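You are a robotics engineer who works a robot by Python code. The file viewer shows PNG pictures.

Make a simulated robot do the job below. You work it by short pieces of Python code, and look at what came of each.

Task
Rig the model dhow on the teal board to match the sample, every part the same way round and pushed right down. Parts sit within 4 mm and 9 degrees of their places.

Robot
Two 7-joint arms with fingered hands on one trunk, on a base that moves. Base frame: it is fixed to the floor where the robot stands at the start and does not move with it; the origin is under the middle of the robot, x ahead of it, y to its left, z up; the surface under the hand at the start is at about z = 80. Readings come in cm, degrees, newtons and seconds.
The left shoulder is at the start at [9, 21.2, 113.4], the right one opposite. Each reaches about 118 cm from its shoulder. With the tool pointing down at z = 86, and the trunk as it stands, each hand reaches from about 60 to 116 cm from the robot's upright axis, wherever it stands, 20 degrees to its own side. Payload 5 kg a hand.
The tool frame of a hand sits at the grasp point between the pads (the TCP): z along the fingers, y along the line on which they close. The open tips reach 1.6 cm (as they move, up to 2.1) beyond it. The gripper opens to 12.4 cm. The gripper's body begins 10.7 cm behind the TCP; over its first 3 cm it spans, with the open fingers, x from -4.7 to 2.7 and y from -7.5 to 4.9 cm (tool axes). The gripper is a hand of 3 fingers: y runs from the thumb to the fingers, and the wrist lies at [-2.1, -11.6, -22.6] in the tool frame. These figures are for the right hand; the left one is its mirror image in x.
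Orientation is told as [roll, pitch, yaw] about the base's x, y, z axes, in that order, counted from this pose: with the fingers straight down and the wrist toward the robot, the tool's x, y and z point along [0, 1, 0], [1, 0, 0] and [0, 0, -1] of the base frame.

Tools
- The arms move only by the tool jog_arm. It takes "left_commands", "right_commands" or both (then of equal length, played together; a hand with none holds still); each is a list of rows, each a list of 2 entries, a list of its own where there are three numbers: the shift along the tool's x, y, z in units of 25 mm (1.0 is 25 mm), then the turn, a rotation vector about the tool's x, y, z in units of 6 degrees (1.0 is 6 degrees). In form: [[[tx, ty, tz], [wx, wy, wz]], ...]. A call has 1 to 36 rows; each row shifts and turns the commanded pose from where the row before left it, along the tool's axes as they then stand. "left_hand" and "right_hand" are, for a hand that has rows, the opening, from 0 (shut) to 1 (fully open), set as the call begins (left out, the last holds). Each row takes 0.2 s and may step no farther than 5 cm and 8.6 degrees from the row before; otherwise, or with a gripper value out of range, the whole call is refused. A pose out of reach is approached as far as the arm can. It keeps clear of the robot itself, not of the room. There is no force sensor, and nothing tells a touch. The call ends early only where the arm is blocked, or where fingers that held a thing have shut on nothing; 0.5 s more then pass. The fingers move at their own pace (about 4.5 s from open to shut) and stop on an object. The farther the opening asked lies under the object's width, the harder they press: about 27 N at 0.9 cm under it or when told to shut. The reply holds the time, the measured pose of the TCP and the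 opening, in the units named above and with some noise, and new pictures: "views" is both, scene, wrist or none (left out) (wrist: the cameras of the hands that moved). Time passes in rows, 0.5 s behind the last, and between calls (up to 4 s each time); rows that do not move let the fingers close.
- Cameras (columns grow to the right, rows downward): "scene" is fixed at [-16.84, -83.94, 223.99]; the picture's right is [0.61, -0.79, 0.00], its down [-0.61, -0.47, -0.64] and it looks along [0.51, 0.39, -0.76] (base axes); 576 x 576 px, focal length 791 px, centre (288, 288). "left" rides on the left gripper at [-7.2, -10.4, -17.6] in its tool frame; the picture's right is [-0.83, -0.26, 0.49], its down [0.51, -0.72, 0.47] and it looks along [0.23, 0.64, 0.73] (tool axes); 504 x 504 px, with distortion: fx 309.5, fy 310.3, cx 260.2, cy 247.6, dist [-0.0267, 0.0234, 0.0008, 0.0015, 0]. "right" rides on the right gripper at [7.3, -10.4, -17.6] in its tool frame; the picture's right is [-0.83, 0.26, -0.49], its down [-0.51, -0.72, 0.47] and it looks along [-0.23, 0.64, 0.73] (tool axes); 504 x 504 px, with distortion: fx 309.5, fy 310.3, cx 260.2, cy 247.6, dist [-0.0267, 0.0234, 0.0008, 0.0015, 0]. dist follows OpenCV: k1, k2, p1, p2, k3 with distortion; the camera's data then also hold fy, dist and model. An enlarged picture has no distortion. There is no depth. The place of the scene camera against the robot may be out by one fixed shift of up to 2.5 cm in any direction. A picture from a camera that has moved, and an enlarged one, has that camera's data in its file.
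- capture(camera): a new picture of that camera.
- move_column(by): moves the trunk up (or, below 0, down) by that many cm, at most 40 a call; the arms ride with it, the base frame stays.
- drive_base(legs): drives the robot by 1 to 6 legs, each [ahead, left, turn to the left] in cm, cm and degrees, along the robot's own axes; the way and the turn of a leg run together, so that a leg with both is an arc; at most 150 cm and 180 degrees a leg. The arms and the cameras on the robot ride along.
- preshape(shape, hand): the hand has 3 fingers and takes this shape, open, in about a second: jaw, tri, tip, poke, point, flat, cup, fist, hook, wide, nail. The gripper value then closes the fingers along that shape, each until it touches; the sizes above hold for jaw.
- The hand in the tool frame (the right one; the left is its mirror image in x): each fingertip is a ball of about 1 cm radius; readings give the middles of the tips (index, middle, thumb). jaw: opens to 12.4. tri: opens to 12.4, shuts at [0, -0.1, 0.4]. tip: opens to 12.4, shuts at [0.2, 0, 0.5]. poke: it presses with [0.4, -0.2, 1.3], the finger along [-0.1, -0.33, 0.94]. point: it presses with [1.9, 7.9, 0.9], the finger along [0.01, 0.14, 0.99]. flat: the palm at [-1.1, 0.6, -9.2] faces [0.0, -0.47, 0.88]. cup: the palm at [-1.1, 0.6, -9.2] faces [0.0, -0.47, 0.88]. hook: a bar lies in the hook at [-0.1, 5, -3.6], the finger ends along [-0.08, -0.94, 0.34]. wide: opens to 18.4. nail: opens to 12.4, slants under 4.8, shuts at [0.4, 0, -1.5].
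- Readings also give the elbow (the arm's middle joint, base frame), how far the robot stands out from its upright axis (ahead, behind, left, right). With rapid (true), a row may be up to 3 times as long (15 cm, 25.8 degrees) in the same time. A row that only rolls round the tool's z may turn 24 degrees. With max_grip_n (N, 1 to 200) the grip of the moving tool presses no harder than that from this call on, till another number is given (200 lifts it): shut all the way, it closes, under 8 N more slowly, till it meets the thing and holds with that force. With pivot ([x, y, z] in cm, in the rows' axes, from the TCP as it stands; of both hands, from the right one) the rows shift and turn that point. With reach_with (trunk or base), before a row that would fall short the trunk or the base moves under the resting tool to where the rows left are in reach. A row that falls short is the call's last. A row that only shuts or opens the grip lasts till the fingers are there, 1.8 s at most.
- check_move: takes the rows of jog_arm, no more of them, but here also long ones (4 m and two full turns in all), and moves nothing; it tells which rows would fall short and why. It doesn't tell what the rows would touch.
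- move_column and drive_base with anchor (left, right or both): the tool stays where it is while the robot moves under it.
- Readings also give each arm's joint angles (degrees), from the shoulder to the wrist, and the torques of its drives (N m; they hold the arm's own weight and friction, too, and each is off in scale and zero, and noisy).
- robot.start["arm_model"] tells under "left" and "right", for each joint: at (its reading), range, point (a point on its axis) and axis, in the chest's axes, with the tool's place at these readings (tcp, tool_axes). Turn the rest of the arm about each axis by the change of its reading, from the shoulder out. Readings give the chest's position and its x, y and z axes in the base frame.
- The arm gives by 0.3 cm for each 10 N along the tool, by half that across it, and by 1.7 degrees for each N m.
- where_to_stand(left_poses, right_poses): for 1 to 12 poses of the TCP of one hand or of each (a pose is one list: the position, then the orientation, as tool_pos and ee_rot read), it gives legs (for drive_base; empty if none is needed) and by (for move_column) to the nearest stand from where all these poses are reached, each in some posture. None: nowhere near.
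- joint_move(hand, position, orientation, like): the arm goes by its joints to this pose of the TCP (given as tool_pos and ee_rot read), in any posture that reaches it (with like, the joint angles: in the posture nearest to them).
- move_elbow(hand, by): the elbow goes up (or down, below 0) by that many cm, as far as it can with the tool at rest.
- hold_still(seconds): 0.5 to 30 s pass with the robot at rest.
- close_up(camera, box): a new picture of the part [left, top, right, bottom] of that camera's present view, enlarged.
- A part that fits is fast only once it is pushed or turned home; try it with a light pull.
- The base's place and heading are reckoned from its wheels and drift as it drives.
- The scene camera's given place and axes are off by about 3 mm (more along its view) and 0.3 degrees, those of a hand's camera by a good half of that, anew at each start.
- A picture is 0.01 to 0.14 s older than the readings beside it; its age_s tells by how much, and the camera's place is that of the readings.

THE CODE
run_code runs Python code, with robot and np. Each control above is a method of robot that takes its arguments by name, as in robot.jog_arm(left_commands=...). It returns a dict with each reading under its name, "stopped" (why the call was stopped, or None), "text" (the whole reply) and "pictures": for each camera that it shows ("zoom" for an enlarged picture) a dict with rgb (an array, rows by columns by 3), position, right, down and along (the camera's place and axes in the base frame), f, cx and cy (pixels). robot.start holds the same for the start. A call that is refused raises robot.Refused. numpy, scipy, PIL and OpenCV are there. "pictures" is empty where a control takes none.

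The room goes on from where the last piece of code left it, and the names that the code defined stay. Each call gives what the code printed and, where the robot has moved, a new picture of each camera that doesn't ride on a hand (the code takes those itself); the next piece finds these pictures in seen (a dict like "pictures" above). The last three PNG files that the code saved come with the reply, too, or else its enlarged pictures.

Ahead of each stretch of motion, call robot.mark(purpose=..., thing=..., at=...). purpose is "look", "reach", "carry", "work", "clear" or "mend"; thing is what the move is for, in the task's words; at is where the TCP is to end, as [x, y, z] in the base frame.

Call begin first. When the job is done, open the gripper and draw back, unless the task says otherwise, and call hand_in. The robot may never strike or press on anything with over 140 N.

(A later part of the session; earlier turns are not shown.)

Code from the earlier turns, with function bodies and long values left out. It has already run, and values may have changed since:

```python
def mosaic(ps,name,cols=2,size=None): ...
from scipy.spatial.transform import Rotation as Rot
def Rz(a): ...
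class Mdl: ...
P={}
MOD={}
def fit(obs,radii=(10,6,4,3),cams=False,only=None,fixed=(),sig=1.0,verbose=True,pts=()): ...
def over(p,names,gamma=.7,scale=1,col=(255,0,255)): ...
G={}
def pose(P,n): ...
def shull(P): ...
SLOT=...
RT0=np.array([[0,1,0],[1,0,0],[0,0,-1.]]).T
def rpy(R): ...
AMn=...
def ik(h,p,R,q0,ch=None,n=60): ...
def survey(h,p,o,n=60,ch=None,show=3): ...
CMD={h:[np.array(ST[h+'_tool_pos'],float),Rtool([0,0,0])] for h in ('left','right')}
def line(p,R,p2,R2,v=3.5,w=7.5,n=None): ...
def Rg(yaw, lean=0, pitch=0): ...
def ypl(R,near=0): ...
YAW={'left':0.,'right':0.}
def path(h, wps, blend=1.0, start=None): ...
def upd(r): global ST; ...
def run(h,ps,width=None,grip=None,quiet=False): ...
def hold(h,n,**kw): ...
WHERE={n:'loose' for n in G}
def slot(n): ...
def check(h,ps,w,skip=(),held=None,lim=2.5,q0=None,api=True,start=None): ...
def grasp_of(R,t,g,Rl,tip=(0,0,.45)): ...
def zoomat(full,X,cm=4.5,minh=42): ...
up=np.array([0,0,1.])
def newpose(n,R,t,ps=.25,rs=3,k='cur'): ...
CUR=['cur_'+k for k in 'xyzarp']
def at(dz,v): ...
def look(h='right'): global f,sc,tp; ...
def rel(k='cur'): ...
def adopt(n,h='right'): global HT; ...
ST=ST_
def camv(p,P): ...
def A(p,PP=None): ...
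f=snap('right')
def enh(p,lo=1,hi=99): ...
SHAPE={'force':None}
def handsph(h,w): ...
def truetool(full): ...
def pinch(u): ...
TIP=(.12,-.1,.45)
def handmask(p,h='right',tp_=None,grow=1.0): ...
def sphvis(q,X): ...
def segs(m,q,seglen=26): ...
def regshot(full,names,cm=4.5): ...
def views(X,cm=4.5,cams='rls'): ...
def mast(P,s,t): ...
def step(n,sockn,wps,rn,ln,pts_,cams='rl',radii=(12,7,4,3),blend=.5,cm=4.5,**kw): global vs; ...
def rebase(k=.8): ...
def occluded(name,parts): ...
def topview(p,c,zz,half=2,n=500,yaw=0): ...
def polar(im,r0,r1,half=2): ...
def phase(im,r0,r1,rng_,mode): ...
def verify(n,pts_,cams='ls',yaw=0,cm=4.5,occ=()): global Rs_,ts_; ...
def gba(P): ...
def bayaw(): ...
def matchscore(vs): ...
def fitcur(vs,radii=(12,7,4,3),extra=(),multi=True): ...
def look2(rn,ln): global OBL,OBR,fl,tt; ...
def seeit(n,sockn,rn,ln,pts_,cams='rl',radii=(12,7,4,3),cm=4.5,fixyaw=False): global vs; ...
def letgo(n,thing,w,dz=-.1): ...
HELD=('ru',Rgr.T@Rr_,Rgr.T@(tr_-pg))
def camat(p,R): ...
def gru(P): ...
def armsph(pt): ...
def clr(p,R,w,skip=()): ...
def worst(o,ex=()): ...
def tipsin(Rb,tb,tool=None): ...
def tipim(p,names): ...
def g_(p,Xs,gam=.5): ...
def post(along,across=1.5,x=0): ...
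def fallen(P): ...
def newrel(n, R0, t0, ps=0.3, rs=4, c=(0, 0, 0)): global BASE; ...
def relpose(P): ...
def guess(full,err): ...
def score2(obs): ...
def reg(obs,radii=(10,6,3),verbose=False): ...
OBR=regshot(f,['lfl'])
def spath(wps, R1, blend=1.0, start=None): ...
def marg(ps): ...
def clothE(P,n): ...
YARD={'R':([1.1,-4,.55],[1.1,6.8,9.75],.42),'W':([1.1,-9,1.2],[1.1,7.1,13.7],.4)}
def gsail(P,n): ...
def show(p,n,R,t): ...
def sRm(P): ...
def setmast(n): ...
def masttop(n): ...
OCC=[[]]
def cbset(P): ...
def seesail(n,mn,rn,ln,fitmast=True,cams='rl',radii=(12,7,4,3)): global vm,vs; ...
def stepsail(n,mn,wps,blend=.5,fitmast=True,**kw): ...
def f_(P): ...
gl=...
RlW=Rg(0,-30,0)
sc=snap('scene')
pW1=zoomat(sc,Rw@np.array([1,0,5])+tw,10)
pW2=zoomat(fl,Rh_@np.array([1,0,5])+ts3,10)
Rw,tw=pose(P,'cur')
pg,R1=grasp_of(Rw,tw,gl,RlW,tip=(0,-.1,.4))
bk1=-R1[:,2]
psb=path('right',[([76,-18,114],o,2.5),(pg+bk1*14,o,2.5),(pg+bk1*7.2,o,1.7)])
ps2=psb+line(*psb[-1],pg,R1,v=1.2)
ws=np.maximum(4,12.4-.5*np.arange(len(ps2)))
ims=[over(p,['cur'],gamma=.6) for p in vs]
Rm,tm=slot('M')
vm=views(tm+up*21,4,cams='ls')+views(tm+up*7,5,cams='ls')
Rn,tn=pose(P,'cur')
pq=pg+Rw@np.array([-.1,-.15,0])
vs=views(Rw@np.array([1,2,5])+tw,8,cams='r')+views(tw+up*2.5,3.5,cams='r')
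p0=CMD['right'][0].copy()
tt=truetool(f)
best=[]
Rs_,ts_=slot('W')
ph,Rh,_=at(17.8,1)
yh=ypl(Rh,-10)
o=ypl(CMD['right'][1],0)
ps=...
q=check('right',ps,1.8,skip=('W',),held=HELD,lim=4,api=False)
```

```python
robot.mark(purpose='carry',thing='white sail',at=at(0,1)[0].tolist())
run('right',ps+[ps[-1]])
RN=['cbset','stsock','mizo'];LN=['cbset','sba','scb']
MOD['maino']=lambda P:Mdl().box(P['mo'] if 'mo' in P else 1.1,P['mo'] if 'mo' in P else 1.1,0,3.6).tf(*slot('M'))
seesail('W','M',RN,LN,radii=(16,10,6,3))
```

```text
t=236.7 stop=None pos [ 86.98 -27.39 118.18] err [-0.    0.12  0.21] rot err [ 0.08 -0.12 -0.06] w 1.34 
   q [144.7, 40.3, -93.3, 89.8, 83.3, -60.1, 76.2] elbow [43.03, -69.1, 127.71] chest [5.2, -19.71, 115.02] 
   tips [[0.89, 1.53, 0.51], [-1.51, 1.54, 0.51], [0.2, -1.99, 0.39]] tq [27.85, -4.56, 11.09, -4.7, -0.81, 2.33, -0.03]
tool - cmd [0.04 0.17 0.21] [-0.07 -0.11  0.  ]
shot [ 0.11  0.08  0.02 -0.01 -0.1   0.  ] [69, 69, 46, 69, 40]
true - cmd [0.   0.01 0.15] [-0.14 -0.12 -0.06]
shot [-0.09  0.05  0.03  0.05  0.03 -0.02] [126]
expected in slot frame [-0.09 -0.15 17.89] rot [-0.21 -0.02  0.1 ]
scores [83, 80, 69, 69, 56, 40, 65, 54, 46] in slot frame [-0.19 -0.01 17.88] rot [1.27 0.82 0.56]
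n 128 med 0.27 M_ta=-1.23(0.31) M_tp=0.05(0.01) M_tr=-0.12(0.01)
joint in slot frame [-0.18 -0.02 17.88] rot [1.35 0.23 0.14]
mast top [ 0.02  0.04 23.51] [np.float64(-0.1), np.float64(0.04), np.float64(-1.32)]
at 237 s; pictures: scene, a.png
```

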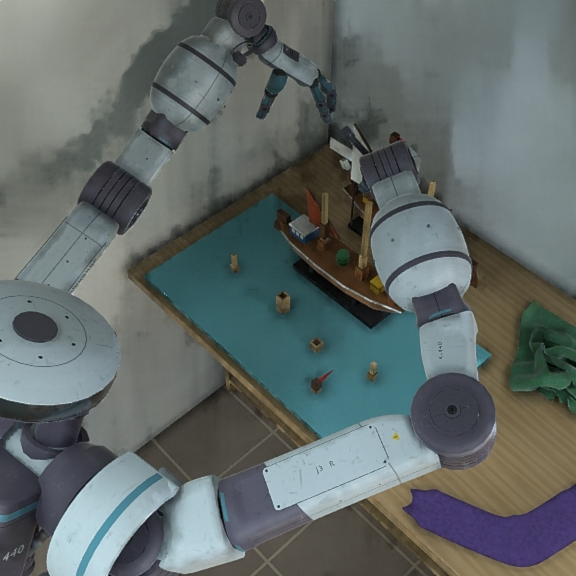

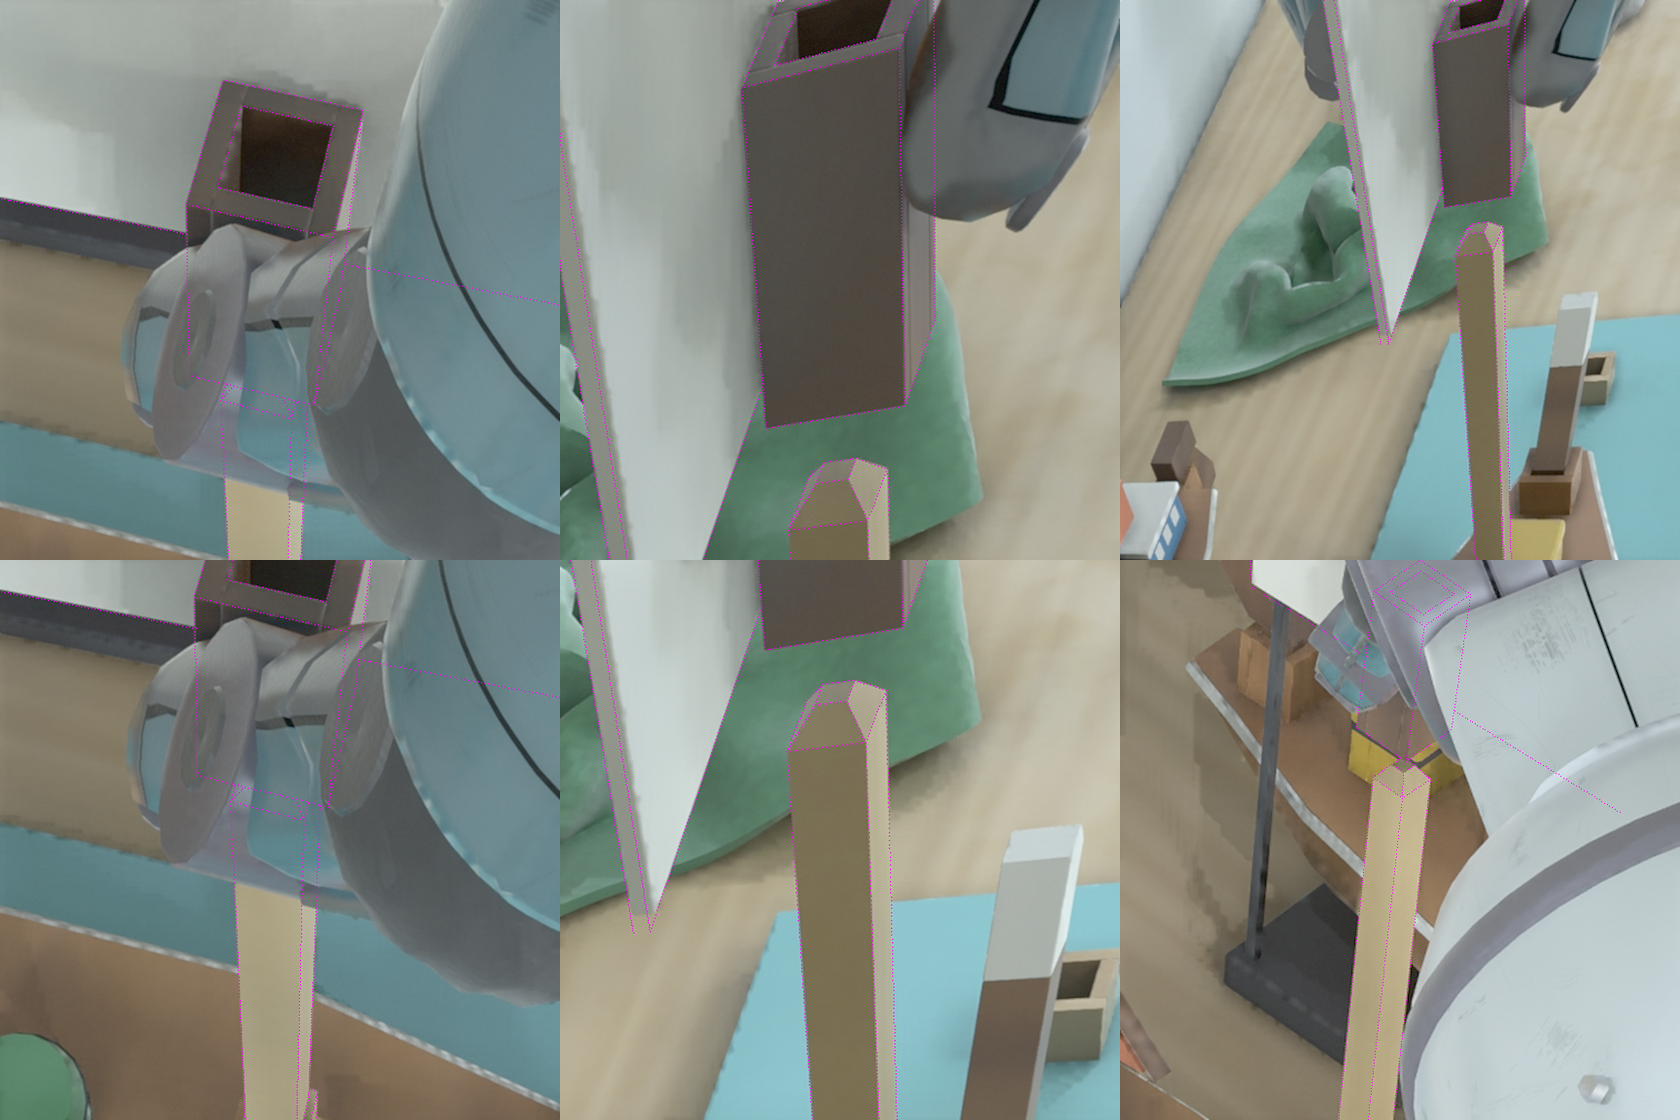

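```python
P['W1y']=6.0;P['W1z']=.15
fit([('cur',p) for p in vs]+[('sW',pW2)],radii=(8,5,3),only=CUR+['W0z','W1y','W1z','W2y']);rel()
mosaic([over(p,['cur','inM'],gamma=.55) for p in vs],'a.png',cols=2,size=600)
```

```text
n 135 med 0.33 W0z=1.08(0.08) W1y=6.06(0.03) W1z=0.07(0.04) W2y=6.81(0.04) cur_a=-9.31(0.08) cur_p=0.04(0.08) cur_r=1.33(0.14) cur_x=86.62(0.00) cur_y=-27.22(0.01) cur_z=33.10(0.00)
in slot frame [-0.18 -0.02 17.88] rot [1.31 0.25 0.07]
at 237 s; pictures: a.png
```

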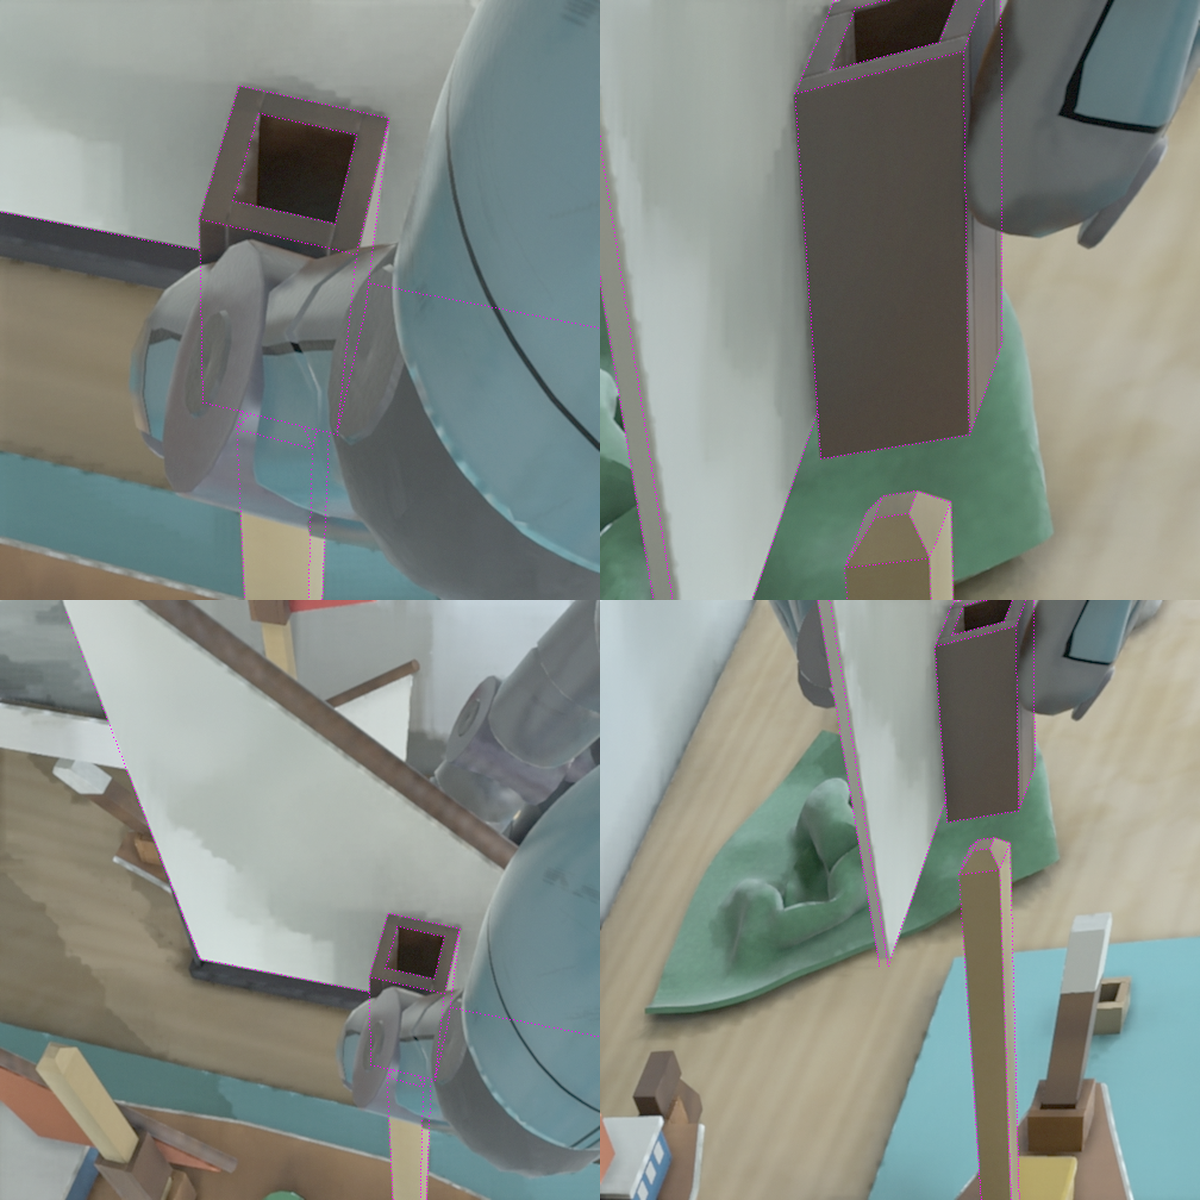

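```python
R_,t_=pose(P,'cur');newpose('W',Rs_@Rot.from_rotvec(np.radians([1.0,.3,.5])).as_matrix(),t_+Rs_@np.array([0,-.04,0]))
stepsail('W','M',[(16.9,.5),(15.0,.45)])
```

```text
t=238.5 stop=None pos [ 87.24 -27.37 115.17] err [0.08 0.05 0.08] rot err [ 0.2  -0.01 -0.15] w 1.34 
   q [143.5, 40.6, -94.7, 91.2, 80.9, -58.8, 78.2] elbow [43.45, -69.17, 127.0] chest [5.21, -19.71, 115.03] 
   tips [[0.89, 1.53, 0.51], [-1.51, 1.54, 0.51], [0.2, -1.99, 0.39]] tq [28.92, -4.66, 11.88, -4.92, -0.84, 2.19, -0.16]
force [ 1.21  0.71 -1.16]
tool - cmd [-0.05  0.11  0.1 ] [ 0.22 -0.04 -0.09]
shot [ 0.11  0.03  0.03 -0.02 -0.04  0.06] [65, 65, 42, 65, 38]
true - cmd [-0.04 -0.03  0.06] [ 0.15 -0.06 -0.07]
shot [-0.09  0.05  0.02  0.05  0.03 -0.02] [125]
expected in slot frame [-0.01 -0.02 14.92] rot [ 0.26  0.18 -0.02]
scores [99, 70, 77, 86, 86, 47, 67, 73, 46] in slot frame [ 0.01  0.03 14.91] rot [ 0.71  0.09 -0.4 ]
n 89 med 0.26 M_ta=-1.16(0.37) M_tp=0.08(0.02) M_tr=-0.14(0.02)
joint in slot frame [-0.    0.01 14.91] rot [ 0.67  0.29 -0.39]
mast top [ 0.02  0.04 23.51] [np.float64(-0.1), np.float64(0.04), np.float64(-1.18)]
at 239 s; pictures: scene, a.png
```

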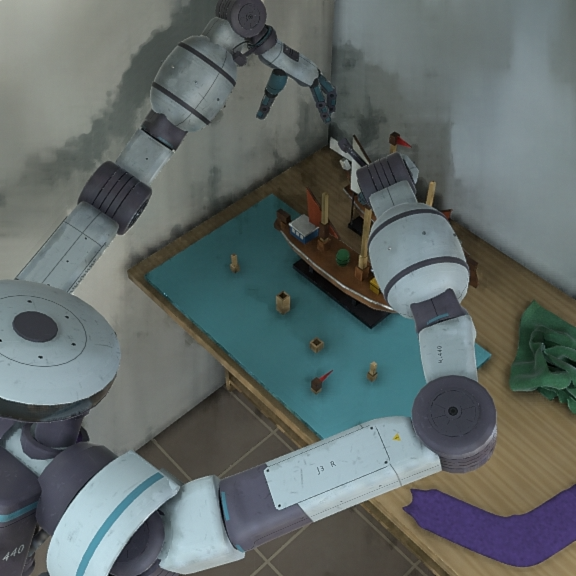

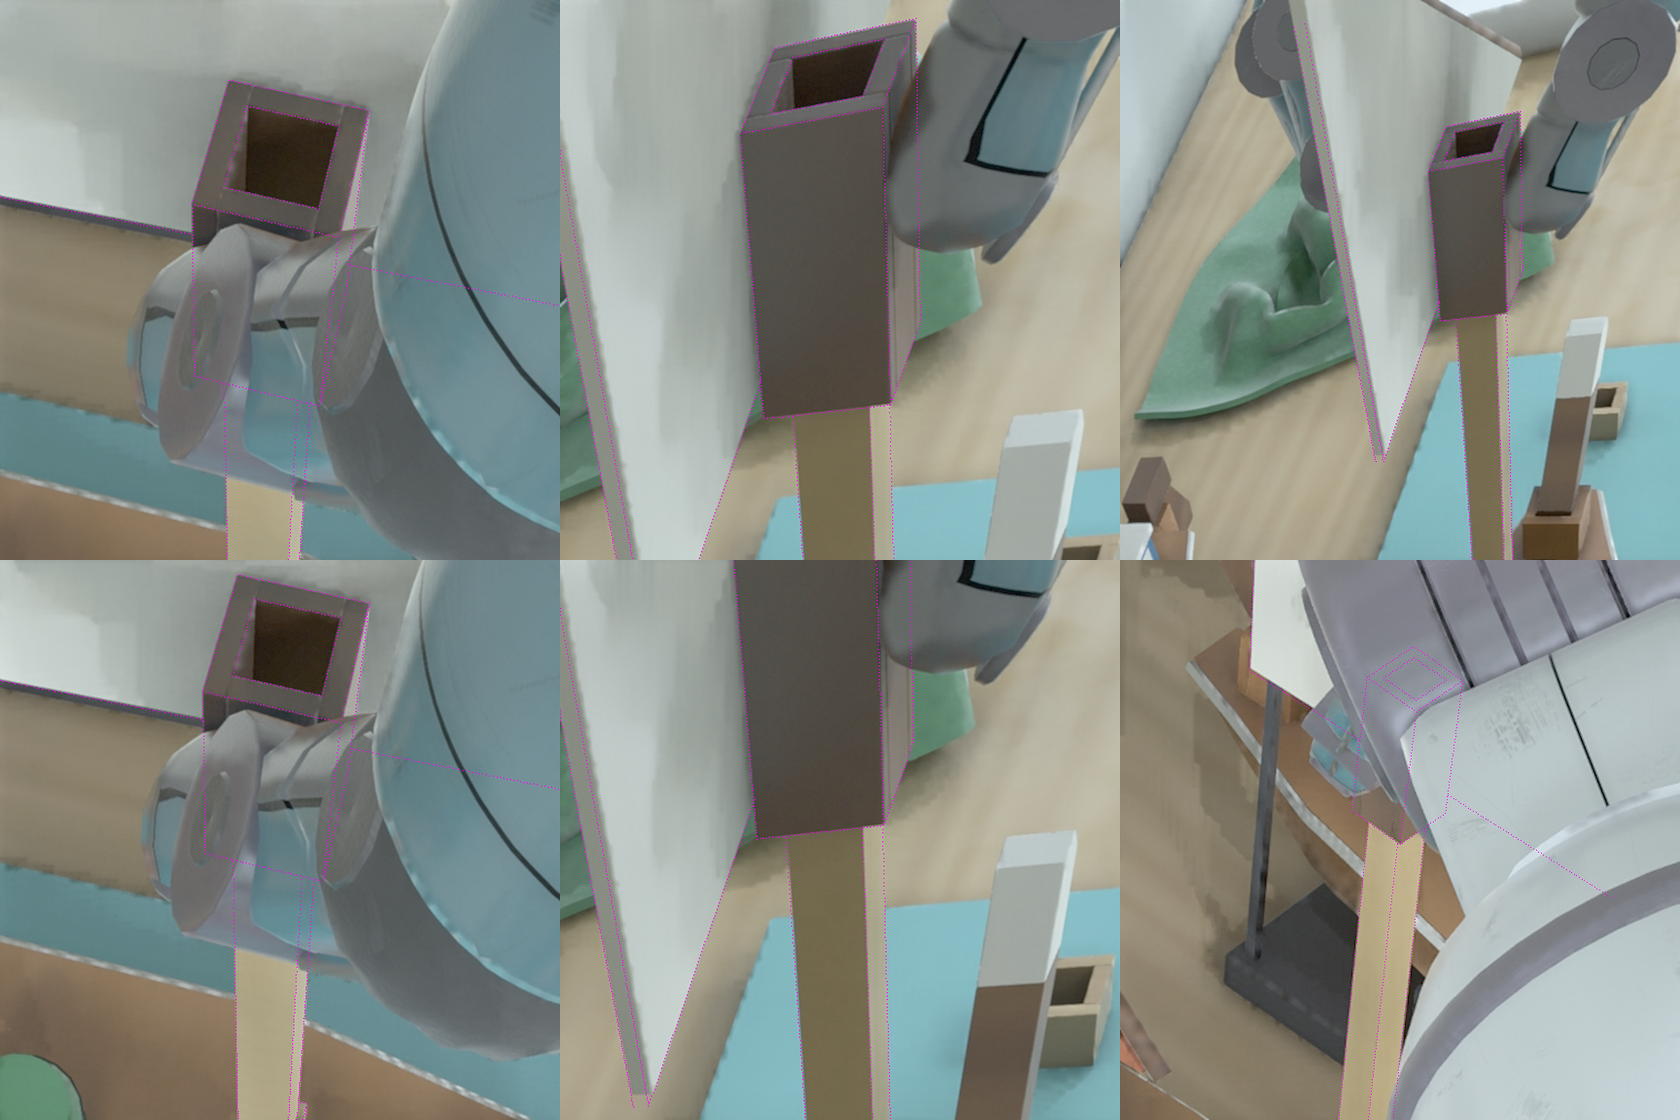

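```python
R_,t_=pose(P,'cur');newpose('W',Rs_@Rot.from_rotvec(np.radians([.45,.2,0])).as_matrix(),t_)
stepsail('W','M',[(3.5,1.1)],blend=1.5)
```

```text
t=241.3 stop=None pos [ 87.23 -27.36 103.79] err [0.07 0.04 0.11] rot err [ 0.42 -0.14 -0.05] w 1.41 
   q [137.4, 42.2, -98.8, 95.9, 71.5, -52.1, 84.5] elbow [43.8, -70.51, 122.28] chest [5.14, -19.57, 114.9] 
   tips [[0.89, 1.53, 0.51], [-1.51, 1.54, 0.51], [0.04, -1.95, 0.27]] tq [28.91, -3.16, 11.61, -3.36, -0.94, 2.09, -0.14]
force [ 2.14  1.31 -0.52]
tool - cmd [-0.11  0.24  0.14] [ 0.37 -0.11 -0.17]
shot [ 0.18 -0.01 -0.02 -0.02 -0.11  0.07] [46, 44, 10, 46, 27]
true - cmd [-0.1   0.01  0.18] [ 0.24 -0.14 -0.19]
shot [-0.09  0.06  0.03  0.05  0.03 -0.01] [125]
expected in slot frame [-0.08  0.05  3.62] rot [ 0.08 -0.09 -0.12]
scores [71, 57, 55, 63, 49, 38, 66, 72, 40] in slot frame [-0.06  0.05  3.59] rot [ 0.17  0.49 -0.52]
n 70 med 0.36 M_ta=-0.56(0.38) M_tp=-0.19(0.01) M_tr=-0.15(0.01)
joint in slot frame [-0.07  0.06  3.6 ] rot [ 0.4   0.45 -0.5 ]
mast top [-0.08  0.05 23.51] [np.float64(-0.13), np.float64(-0.22), np.float64(-0.6)]
at 241 s; pictures: scene, a.png
```

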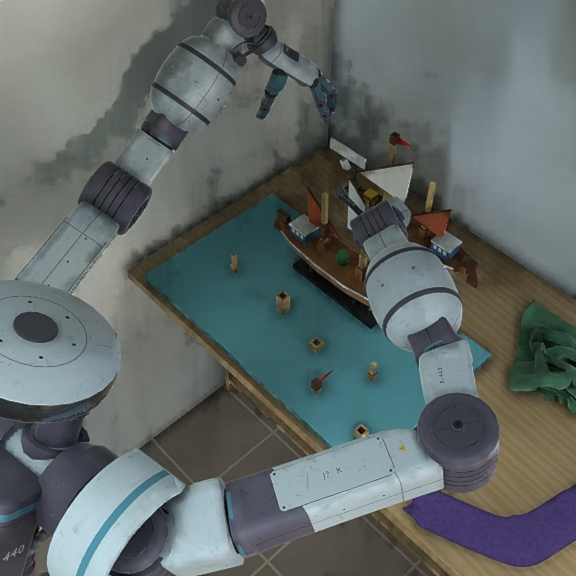

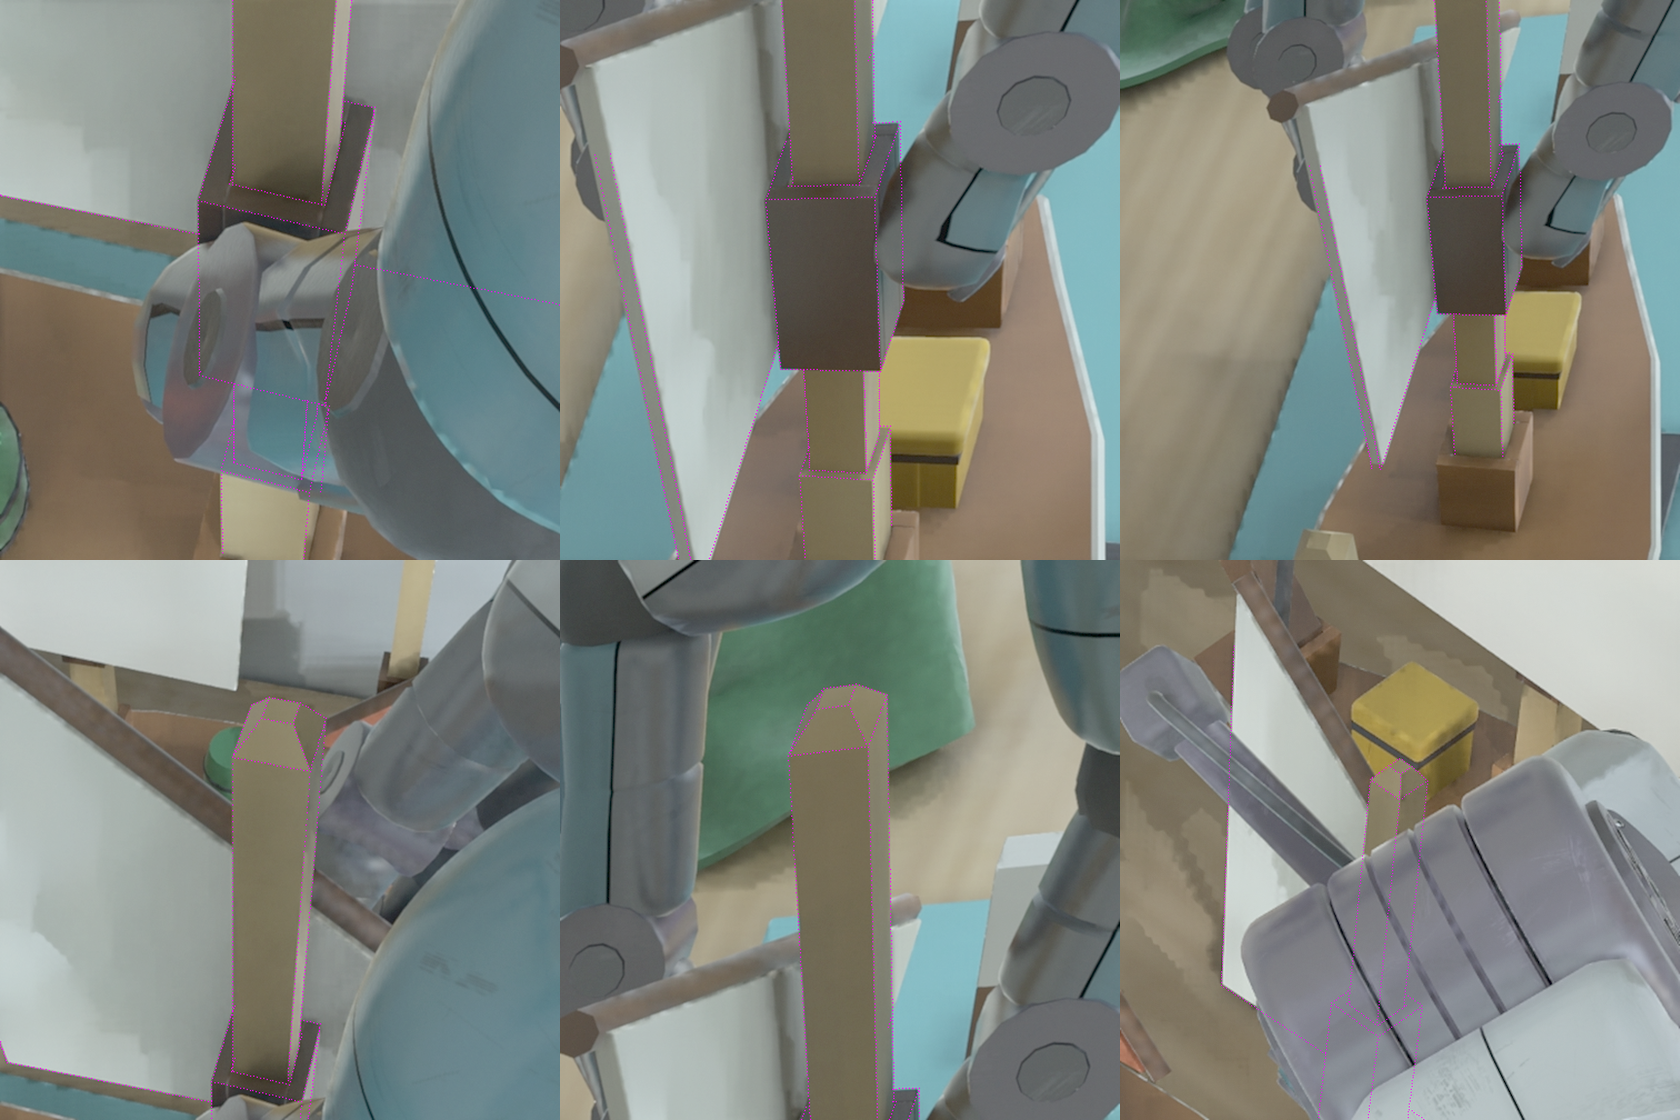

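```python
robot.mark(purpose='work',thing='white sail',at=at(0,1)[0].tolist())
R_,t_=pose(P,'cur');newpose('W',Rs_@Rot.from_rotvec(np.radians([.2,.3,0])).as_matrix(),t_)
stepsail('W','M',[(.4,.85),(-.4,.35)],blend=.8,fitmast=False)
```

```text
t=242.9 stop=None pos [ 87.14 -27.24 100.12] err [-0.06  0.22  0.44] rot err [ 0.15 -0.38 -0.05] w 1.45 
   q [135.1, 42.3, -100.0, 96.6, 67.6, -50.0, 86.7] elbow [43.63, -70.32, 120.97] chest [5.22, -19.57, 114.81] 
   tips [[0.89, 1.53, 0.51], [-1.51, 1.54, 0.51], [0.04, -1.95, 0.27]] tq [26.57, -3.92, 9.76, -2.14, -0.72, 1.01, -0.19]
force [2.41 0.79 2.82]
tool - cmd [-0.09  0.19  0.56] [ 0.3  -0.26 -0.11]
shot [ 0.19  0.05  0.02 -0.04 -0.1   0.01] [48, 49, 25, 49, 30]
true - cmd [-0.09 -0.04  0.53] [ 0.22 -0.3  -0.16]
shot [-0.09 -0.01  0.03  0.    0.01 -0.15] [124]
expected in slot frame [ 0.01 -0.05 -0.02] rot [-0.03 -0.15 -0.03]
scores [64, 58, 64, 63, 43, 42, 58, 64, 34] in slot frame [ 0.05 -0.04 -0.05] rot [-0.15  0.17 -0.65]
joint in slot frame [ 0.05 -0.04 -0.04] rot [-0.08  0.13 -0.68]
mast top [-0.08  0.05 23.51] [np.float64(-0.13), np.float64(-0.22), np.float64(-0.6)]
at 243 s; pictures: scene, a.png
```

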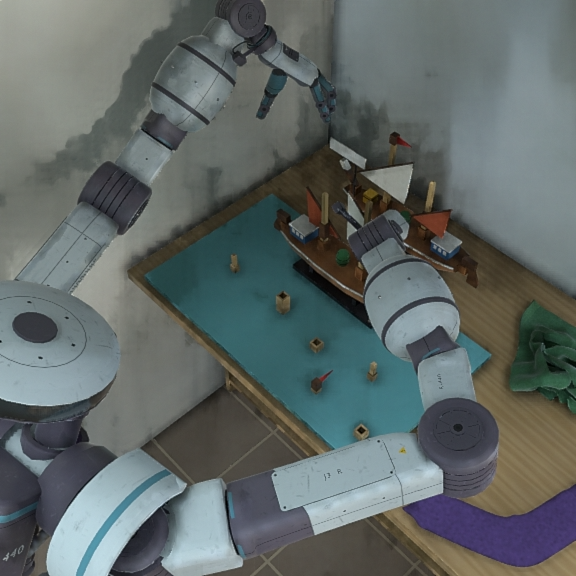

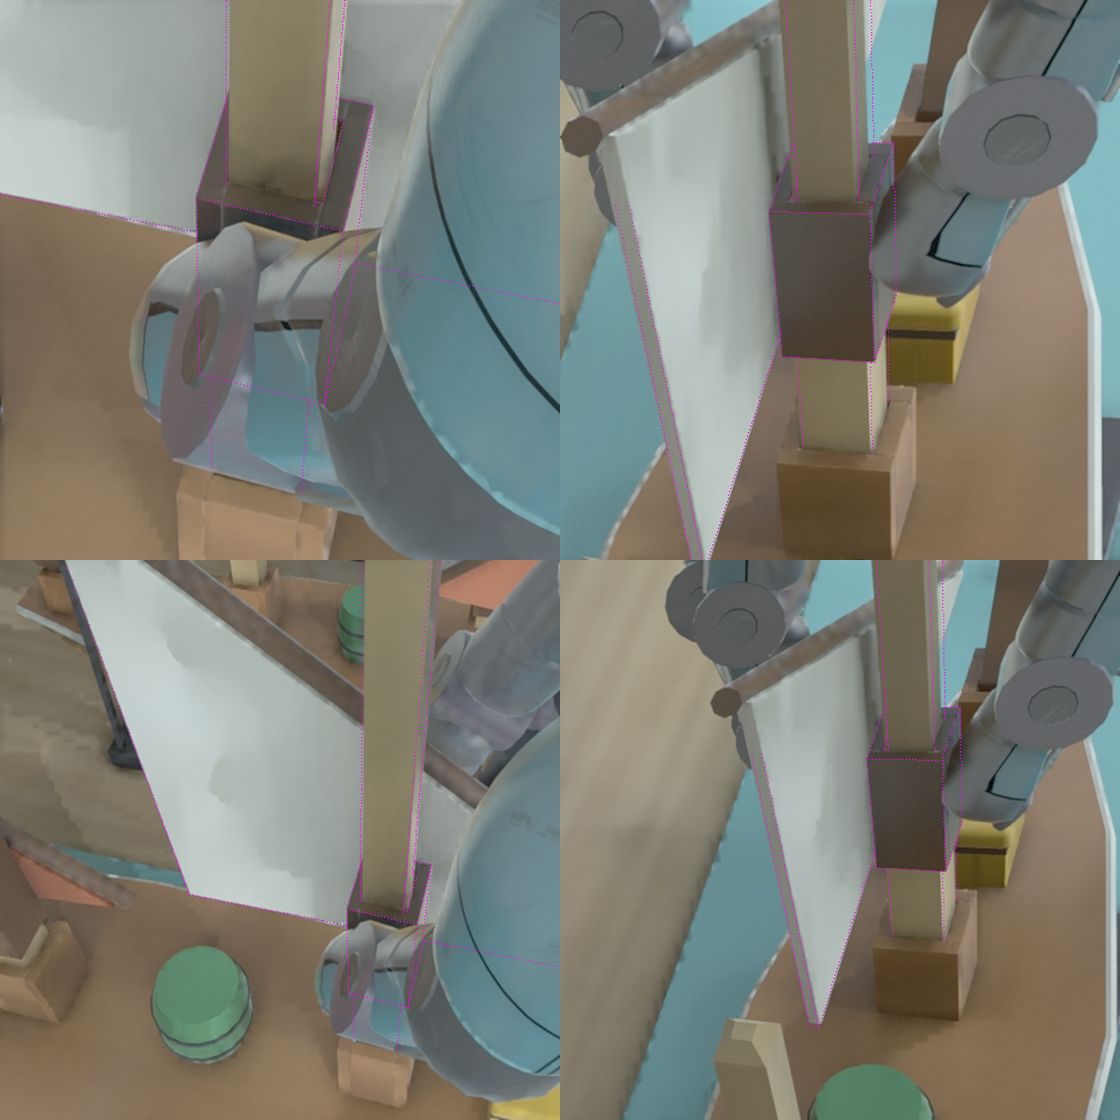

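```python
WHERE['W']='set';Rp_,tp_=pose(P,'lfl');Rs2,ts2=slot('fl');print(ypl(Rp_@RT0,0),tp_,ts2,P['fw'],P['fh'])
p0,R0=CMD['right'];p0=p0+up*.3;bk=-R0[:,2]
psa=path('right',[(p0+bk*4,None,1.6),(p0+bk*8.5,None,2.5),([80,-33,107.5],(-22,-28,0),2.8)],start=(p0,R0))
q=check('right',psa,4.2,lim=3)
SHAPE['force']='tip'
PT2=pinch([.2,3.2,.17])
for lean in (-10,-20,-30):
    RlF=Rg(0,lean)@PT2;glF=(0,0,1.3)
    pg,R1=grasp_of(Rp_,tp_,glF,RlF,tip=TIP);o=ypl(R1,-100);bk1=-R1[:,2];print(pg,o)
    psb=path('right',[([66,-34,98],(-80,lean,0),2.2),(pg+up*6,o,1.8),(pg+up*2.8,o,1.2)],start=psa[-1])
    ps2=psb+line(*psb[-1],pg,R1,v=1.2);ws=np.maximum(3.2,12.4-.5*np.arange(len(ps2)))
    check('right',[psa[-1]]+ps2,np.r_[12.4,ws],lim=5,api=False,q0=q);print(len(psb))
SHAPE['force']=None
```

```text
[-99.27  -0.11  -0.05] [ 60.35 -34.    82.78] [ 86.8  -27.22 111.32] 0.832590195683379 2.3315215470235158
8 rows; q end [143.  51. -99. 109.  68. -63.  98.] margin 27 elbow [ 38.01 -75.63 124.35] 
 near: {('index', 'M'): (2.01, 1), ('index', 'W'): (1.15, 2), ('middle', 'M'): (2.3, 0), ('middle', 'W'): (0.97, 2), ('thumb', 'M'): (1.17, 0), ('thumb', 'W'): (0.86, 0), ('palm', 'M'): (2.88, 0)}
  every row is in reach
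[ 60.14 -34.04  84.51] [-103.32  -10.19   -2.41]
own IK fails at row 11
own IK fails at row 12
own IK fails at row 13
own IK fails at row 14
own IK fails at row 15
own IK fails at row 16
own IK fails at row 17
own IK fails at row 18
own IK fails at row 19
own IK fails at row 20
21 rows; q end [ 141.   34. -105.  117.   83. -114.  168.] margin 1 elbow [ 46.69 -64.82 125.26] 
 near: {('index', 'fl'): (0.88, 20), ('thumb', 'fl'): (0.67, 20), ('index', 'holders'): (1.39, 20), ('middle', 'fl'): (1.58, 20), ('thumb', 'holders'): (1.1, 20), ('thumb', 'board'): (1.43, 20), ('index', 'board'): (1.59, 20), ('middle', 'holders'): (3.74, 20), ('middle', 'board'): (4.48, 20)}
17
[ 60.07 -34.03  84.47] [-103.67  -20.17   -1.67]
own IK fails at row 10
own IK fails at row 11
own IK fails at row 12
own IK fails at row 13
own IK fails at row 14
own IK fails at row 15
own IK fails at row 16
own IK fails at row 17
own IK fails at row 18
own IK fails at row 19
own IK fails at row 20
21 rows; q end [ 141.   37. -104.  123.   73. -112.  170.] margin 2 elbow [ 45.75 -66.55 124.75] 
 near: {('index', 'fl'): (0.88, 20), ('thumb', 'fl'): (0.67, 20), ('index', 'holders'): (1.38, 20), ('index', 'board'): (1.58, 20), ('middle', 'fl'): (1.57, 20), ('thumb', 'holders'): (1.11, 20), ('thumb', 'board'): (1.44, 20), ('middle', 'holders'): (3.53, 20), ('middle', 'board'): (4.0, 20)}
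17
[ 60.   -34.02  84.41] [-103.89  -30.14   -0.88]
own IK fails at row 9
own IK fails at row 10
own IK fails at row 11
own IK fails at row 12
own IK fails at row 13
own IK fails at row 14
own IK fails at row 15
own IK fails at row 16
own IK fails at row 17
own IK fails at row 18
own IK fails at row 19
own IK fails at row 20
21 rows; q end [ 140.   40. -103.  128.   62. -110.  170.] margin 2 elbow [ 44.48 -68.71 123.87] 
 near: {('index', 'fl'): (0.88, 20), ('thumb', 'fl'): (0.67, 20), ('index', 'holders'): (1.37, 20), ('index', 'board'): (1.57, 20), ('middle', 'fl'): (1.62, 20), ('thumb', 'holders'): (1.11, 20), ('thumb', 'board'): (1.45, 20), ('middle', 'holders'): (3.3, 20), ('middle', 'board'): (3.44, 20)}
17
at 243 s; pictures: scene
```

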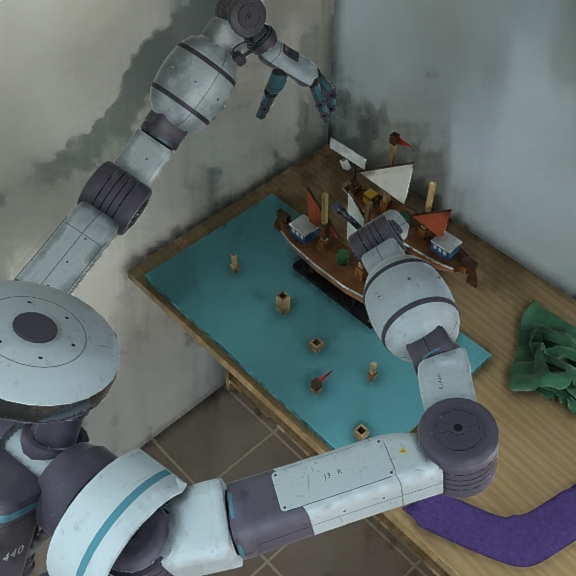

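```python
def marg2(ps,q0):
    qq=np.array(q0,float);mm=99
    for p,R in ps:
        q2=ik('right',p,R,qq)
        if q2 is None: return -1,qq
        qq=q2;mm=min(mm,np.minimum(qq-AMn['right']['rg'][:,0],AMn['right']['rg'][:,1]-qq).min())
    return round(float(mm),1),qq
for ry in (0,180):
  for lean in (-70,-50,-30,-10,10,30):
    RlF=Rg(ry,lean)@PT2
    pg,R1=grasp_of(Rp_,tp_,glF,RlF,tip=TIP);o=ypl(R1,-100+ry);pp,Rp=grasp_of(Rs2,ts2,glF,RlF,tip=TIP);o2=ypl(Rp,ry)
    psb=path('right',[(pg+up*6,o,2.5),(pg,o,2)],start=psa[-1]);m1,q1=marg2(psb,q)
    y0=YAW['right'];YAW['right']=o[0];psc=path('right',[(pg+up*4,o,2),(pp+up*4,o2,3),(pp,o2,2)],start=(pg,R1));YAW['right']=y0
    m2,q2=marg2(psc,q1);print(ry,lean,m1,np.round(q1),m2,np.round(q2))
pg,R1=grasp_of(Rp_,tp_,glF,Rg(0,-30)@PT2,tip=TIP);survey('right',pg,rpy(R1),n=60,show=8);
```

```text
0 -70 -1 [ 124.   47.  -97.  136.   29. -106.  172.] 2.6 [ 83.  25. -17. 101.  55. -66.  74.]
0 -50 -1 [ 130.   43.  -99.  133.   43. -110.  172.] -1 [ 130.   43.  -99.  133.   43. -110.  172.]
0 -30 -1 [ 137.   39. -104.  128.   60. -110.  172.] -1 [ 137.   39. -104.  128.   60. -110.  172.]
0 -10 -1 [ 138.   34. -105.  120.   77. -114.  170.] -1 [ 138.   34. -105.  120.   77. -114.  170.]
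0 10 0.0 [ 140.   26. -120.  106.  105. -106.  172.] 0.1 [ 153.   24. -109.   84.   76.  -81.   69.]
0 30 0.0 [ 138.   23. -123.   93.  116. -112.  154.] 0.0 [ 157.   13. -119.   78.   77.  -88.   61.]
180 -70 12.3 [103.  43. -86.  76. 150. -90. -24.] -1 [ 118.   26.  -97.   56.  156. -115.  -31.]
180 -50 22.1 [109.  48. -88.  87. 140. -79. -31.] -1 [ 131.   20. -111.   52.  156. -115.  -56.]
180 -30 27.2 [115.  54. -92.  99. 129. -66. -34.] -1 [ 134.   18. -103.   51.  144. -115.  -74.]
180 -10 27.0 [121.  59. -97. 112. 115. -52. -33.] -1 [ 135.   18.  -92.   49.  136. -115.  -92.]
180 10 19.7 [ 128.   63. -105.  124.   91.  -38.  -24.] -1 [ 137.   17.  -91.   42.  138. -115. -116.]
180 30 9.2 [ 131.   66. -114.  134.   51.  -32.   -1.] -1 [ 138.   20.  -92.   41.  148. -110. -133.]
right [ 60.   -34.02  84.41] [  30.14   -0.88 -103.89] 33
    margin 16 [ 147.   19. -131.  124.   82.  -98. -147.] elbow [ 50. -54. 130.]
    margin 10 [ 153.   14. -137.  124.  -94.   90.   33.] elbow [ 49. -50. 134.]
    margin 6 [ 156.   11. -141.  124.   88.  -85. -146.] elbow [ 48. -47. 137.]
    margin 6 [ 138.   25. -121.  124.   77. -109. -149.] elbow [ 50. -59. 123.]
    margin 4 [ 136.   27. -118.  124.   75. -111. -150.] elbow [ 50. -60. 121.]
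    margin 2 [ 134.   27. -116.  124.   75. -113. -151.] elbow [ 50. -60. 120.]
    margin 1 [  45.  -20.  -18.  124.  -74. -114.   86.] elbow [ 19. -23.  71.]
    margin 1 [  45.  -22.  -18.  124.  -75. -112.   85.] elbow [ 19. -22.  71.]
at 243 s; pictures: none, as the robot has not moved
```

```python
psa=path('right',[(p0+bk*4,None,1.6),(p0+bk*8.5,None,2.5),([79,-33.5,107],(-14,-18,0),2.8)],start=(p0,R0))
q=check('right',psa,4.2,lim=2,api=False)
SHAPE['force']='tip'
for lean in (22,30):
    RlF=Rg(0,lean)@PT2
    pg,R1=grasp_of(Rp_,tp_,glF,RlF,tip=TIP);o=ypl(R1,-100);print(pg,o);survey('right',pg+up*3,rpy(R1),n=40,show=4)
    psb=path('right',[([68,-35,98],(-45,lean-10,0),2.4),(pg+up*6+[1,0,0],(-92,lean,o[2]),2),(pg+up*2.8,o,1.2)],start=psa[-1])
    ps2=psb+line(*psb[-1],pg,R1,v=1.2);ws=np.maximum(3.2,12.4-.5*np.arange(len(ps2)))
    q1=check('right',psa+ps2,np.r_[[4.2]*(len(psa)-1),12.4,ws],lim=5,skip=('W','M'));print(len(psb))
    check('right',[psa[-1]]+ps2,np.r_[12.4,ws],lim=6,api=False,q0=q,skip=('fl','holders'))
    pp,Rp=grasp_of(Rs2,ts2,glF,RlF,tip=TIP)
    for dz in (0,3.2): print({k:round(float(v),1) for k,v in clr(pp+up*dz,Rp,3).items() if v<6})
SHAPE['force']=None
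```

```text
9 rows; q end [ 145.   49. -101.  107.   73.  -66.   84.] margin 25 elbow [ 38.65 -74.58 125.74] 
 near: {('index', 'W'): (1.15, 3), ('middle', 'W'): (1.06, 2), ('thumb', 'M'): (1.17, 0), ('thumb', 'W'): (0.86, 0)}
[ 60.39 -34.08  84.55] [-101.46   21.81   -4.19]
right [ 60.39 -34.08  87.55] [ -21.81   -4.19 -101.46] 7
    margin 1 [ 138.   27. -116.   99.  -69.  114.  -18.] elbow [ 50. -59. 123.]
    margin 1 [ 138.   27. -116.   99.  -69.  114.  -17.] elbow [ 50. -60. 123.]
    margin 0 [ 138.   27. -115.   99.  -69.  115.  -17.] elbow [ 50. -60. 123.]
    margin 0 [ 137.   27. -115.   99.  110. -115.  163.] elbow [ 50. -60. 123.]
29 rows; q end [ 137.   26. -118.   98.  110. -111.  162.] margin 0 elbow [ 50.43 -58.74 122.51] 
 near: {('index', 'fl'): (0.88, 28), ('thumb', 'fl'): (0.67, 28), ('index', 'holders'): (1.39, 28), ('index', 'board'): (1.61, 28), ('thumb', 'holders'): (1.09, 28), ('thumb', 'board'): (1.41, 28), ('middle', 'fl'): (1.86, 28), ('middle', 'holders'): (4.18, 28)}
  every row is in reach
17
21 rows; q end [ 137.   26. -118.   98.  110. -111.  162.] margin 0 elbow [ 50.43 -58.74 122.51] 
 near: {('index', 'W'): (4.46, 1), ('thumb', 'board'): (1.41, 20), ('index', 'board'): (1.61, 20), ('middle', 'board'): (5.3, 20)}
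{('index', 'M'): 1.1, ('index', 'W'): 4.8, ('middle', 'M'): 2.3, ('thumb', 'M'): 0.9, ('thumb', 'W'): 5.4}
{('index', 'M'): 2.6, ('middle', 'M'): 5.5, ('thumb', 'M'): 2.3}
[ 60.45 -34.09  84.54] [-100.86   29.83   -4.46]
right [ 60.45 -34.09  87.54] [ -29.83   -4.46 -100.86] 10
    margin 4 [ 154.   12. -143.   94.  -49.   98.  -37.] elbow [ 49. -49. 135.]
    margin 3 [ 154.   12. -144.   94.  131.  -98.  143.] elbow [ 49. -49. 135.]
    margin 1 [ 140.   24. -120.   94.  -63.  114.  -25.] elbow [ 50. -58. 124.]
    margin 0 [ 139.   24. -120.   94.  -63.  115.  -25.] elbow [ 50. -58. 124.]
29 rows; q end [ 139.   23. -124.   93.  117. -111.  154.] margin 0 elbow [ 50.98 -56.54 123.89] 
 near: {('index', 'fl'): (0.88, 28), ('thumb', 'fl'): (0.67, 28), ('index', 'holders'): (1.39, 28), ('thumb', 'holders'): (1.09, 28), ('thumb', 'board'): (1.41, 28), ('index', 'board'): (1.6, 28), ('middle', 'fl'): (1.82, 28), ('cam', 'main'): (4.64, 28), ('cam', 'hull'): (3.52, 28), ('middle', 'holders'): (4.15, 28)}
  every row is in reach
17
21 rows; q end [ 139.   23. -124.   93.  117. -111.  154.] margin 0 elbow [ 50.98 -56.54 123.89] 
 near: {('index', 'W'): (4.46, 1), ('cam', 'M'): (4.71, 19), ('cam', 'W'): (4.54, 19), ('thumb', 'board'): (1.41, 20), ('index', 'board'): (1.6, 20), ('cam', 'main'): (4.64, 20), ('cam', 'hull'): (3.52, 20), ('cam', 'cr'): (5.6, 20), ('middle', 'board'): (5.31, 20)}
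{('index', 'M'): 1.1, ('index', 'W'): 4.8, ('middle', 'M'): 2.3, ('thumb', 'M'): 0.9, ('thumb', 'W'): 5.4}
{('index', 'M'): 2.6, ('middle', 'M'): 5.4, ('thumb', 'M'): 2.3}
at 243 s; pictures: scene
```

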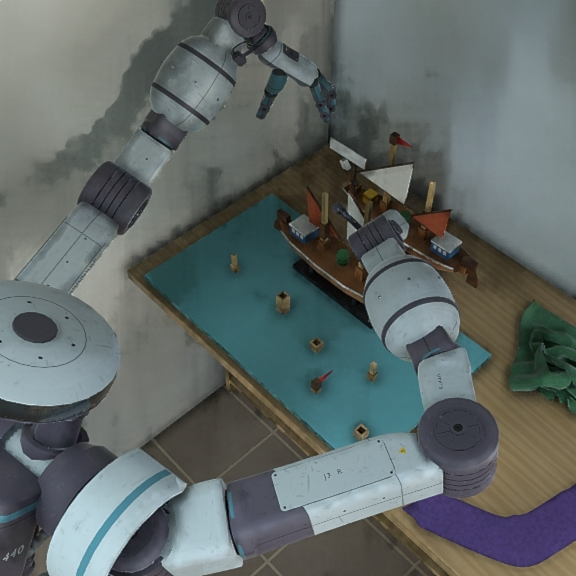

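```python
lean=24;RlF=Rg(0,lean)@PT2;pg,R1=grasp_of(Rp_,tp_,glF,RlF,tip=TIP);o=ypl(R1,-100)
letgo('W','white sail',4.2)
p0=CMD['right'][0]
run('right',path('right',[(p0+bk*4,None,1.6),(p0+bk*8.5,None,2.5),([79,-33.5,107],(-14,-18,0),2.8)]),quiet=True)
robot.mark(purpose='reach',thing='pennant',at=pg.tolist())
upd(robot.preshape(shape='tip',hand='right'));print(ST['right_shape'],ST['right_width'])
run('right',path('right',[([68,-35,98],(-45,lean-10,0),2.4),(pg+up*6+[1,0,0],(-92,lean,o[2]),2),(pg+up*2.8,o,1.2)]),width=3.2)
look2(['lfl'],['cbset','sba','scb'])
print(tipsin(Rp_,tp_))
ims=verify('W',[(.5,0,4.5)],cams='ls',cm=9,occ=('inM',))
mosaic([f]+ims+[tipim(p,[n]) for n,p in OBR]+[tipim(zoomat(sc,tp_+up*2,5),['lfl'])],'b.png',cols=3,size=560)
```

```text
width 4.13 244.7
tip 10.97
t=251.7 stop=None pos [ 60.51 -33.99  87.25] err [ 0.11  0.09 -0.1 ] rot err [-0.19 -0.28 -0.06] w 3.42 
   q [144.0, 22.4, -125.4, 97.3, 116.5, -107.9, 157.7] elbow [50.14, -56.22, 127.8] chest [5.26, -19.56, 114.89] 
   tips [[0.14, 2.56, 0.56], [-1.26, -0.42, -5.77], [-0.03, -2.63, 0.23]] tq [29.71, -2.4, 7.73, -4.81, -0.36, -1.85, -0.03]
tool - cmd [ 0.01  0.13 -0.07] [-0.04 -0.1   0.02]
shot [-0.04 -0.1  -0.05 -0.03  0.02 -0.02] [28, 9, 8, 13, 28]
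true - cmd [ 0.13  0.07 -0.05] [-0.06 -0.13  0.04]
shot [-0.1   0.01  0.1   0.02  0.01 -0.05] [124]
[[ 2.57  0.    4.14]
 [-0.83  1.39 10.25]
 [-2.63  0.16  4.12]]
W scores [33, 22, 24, 34, 26, 27, 33, 33, 18] in slot frame [0.04 0.03 0.03] rot [-1.57  0.42 -0.35]
at 252 s; pictures: scene, b.png
```

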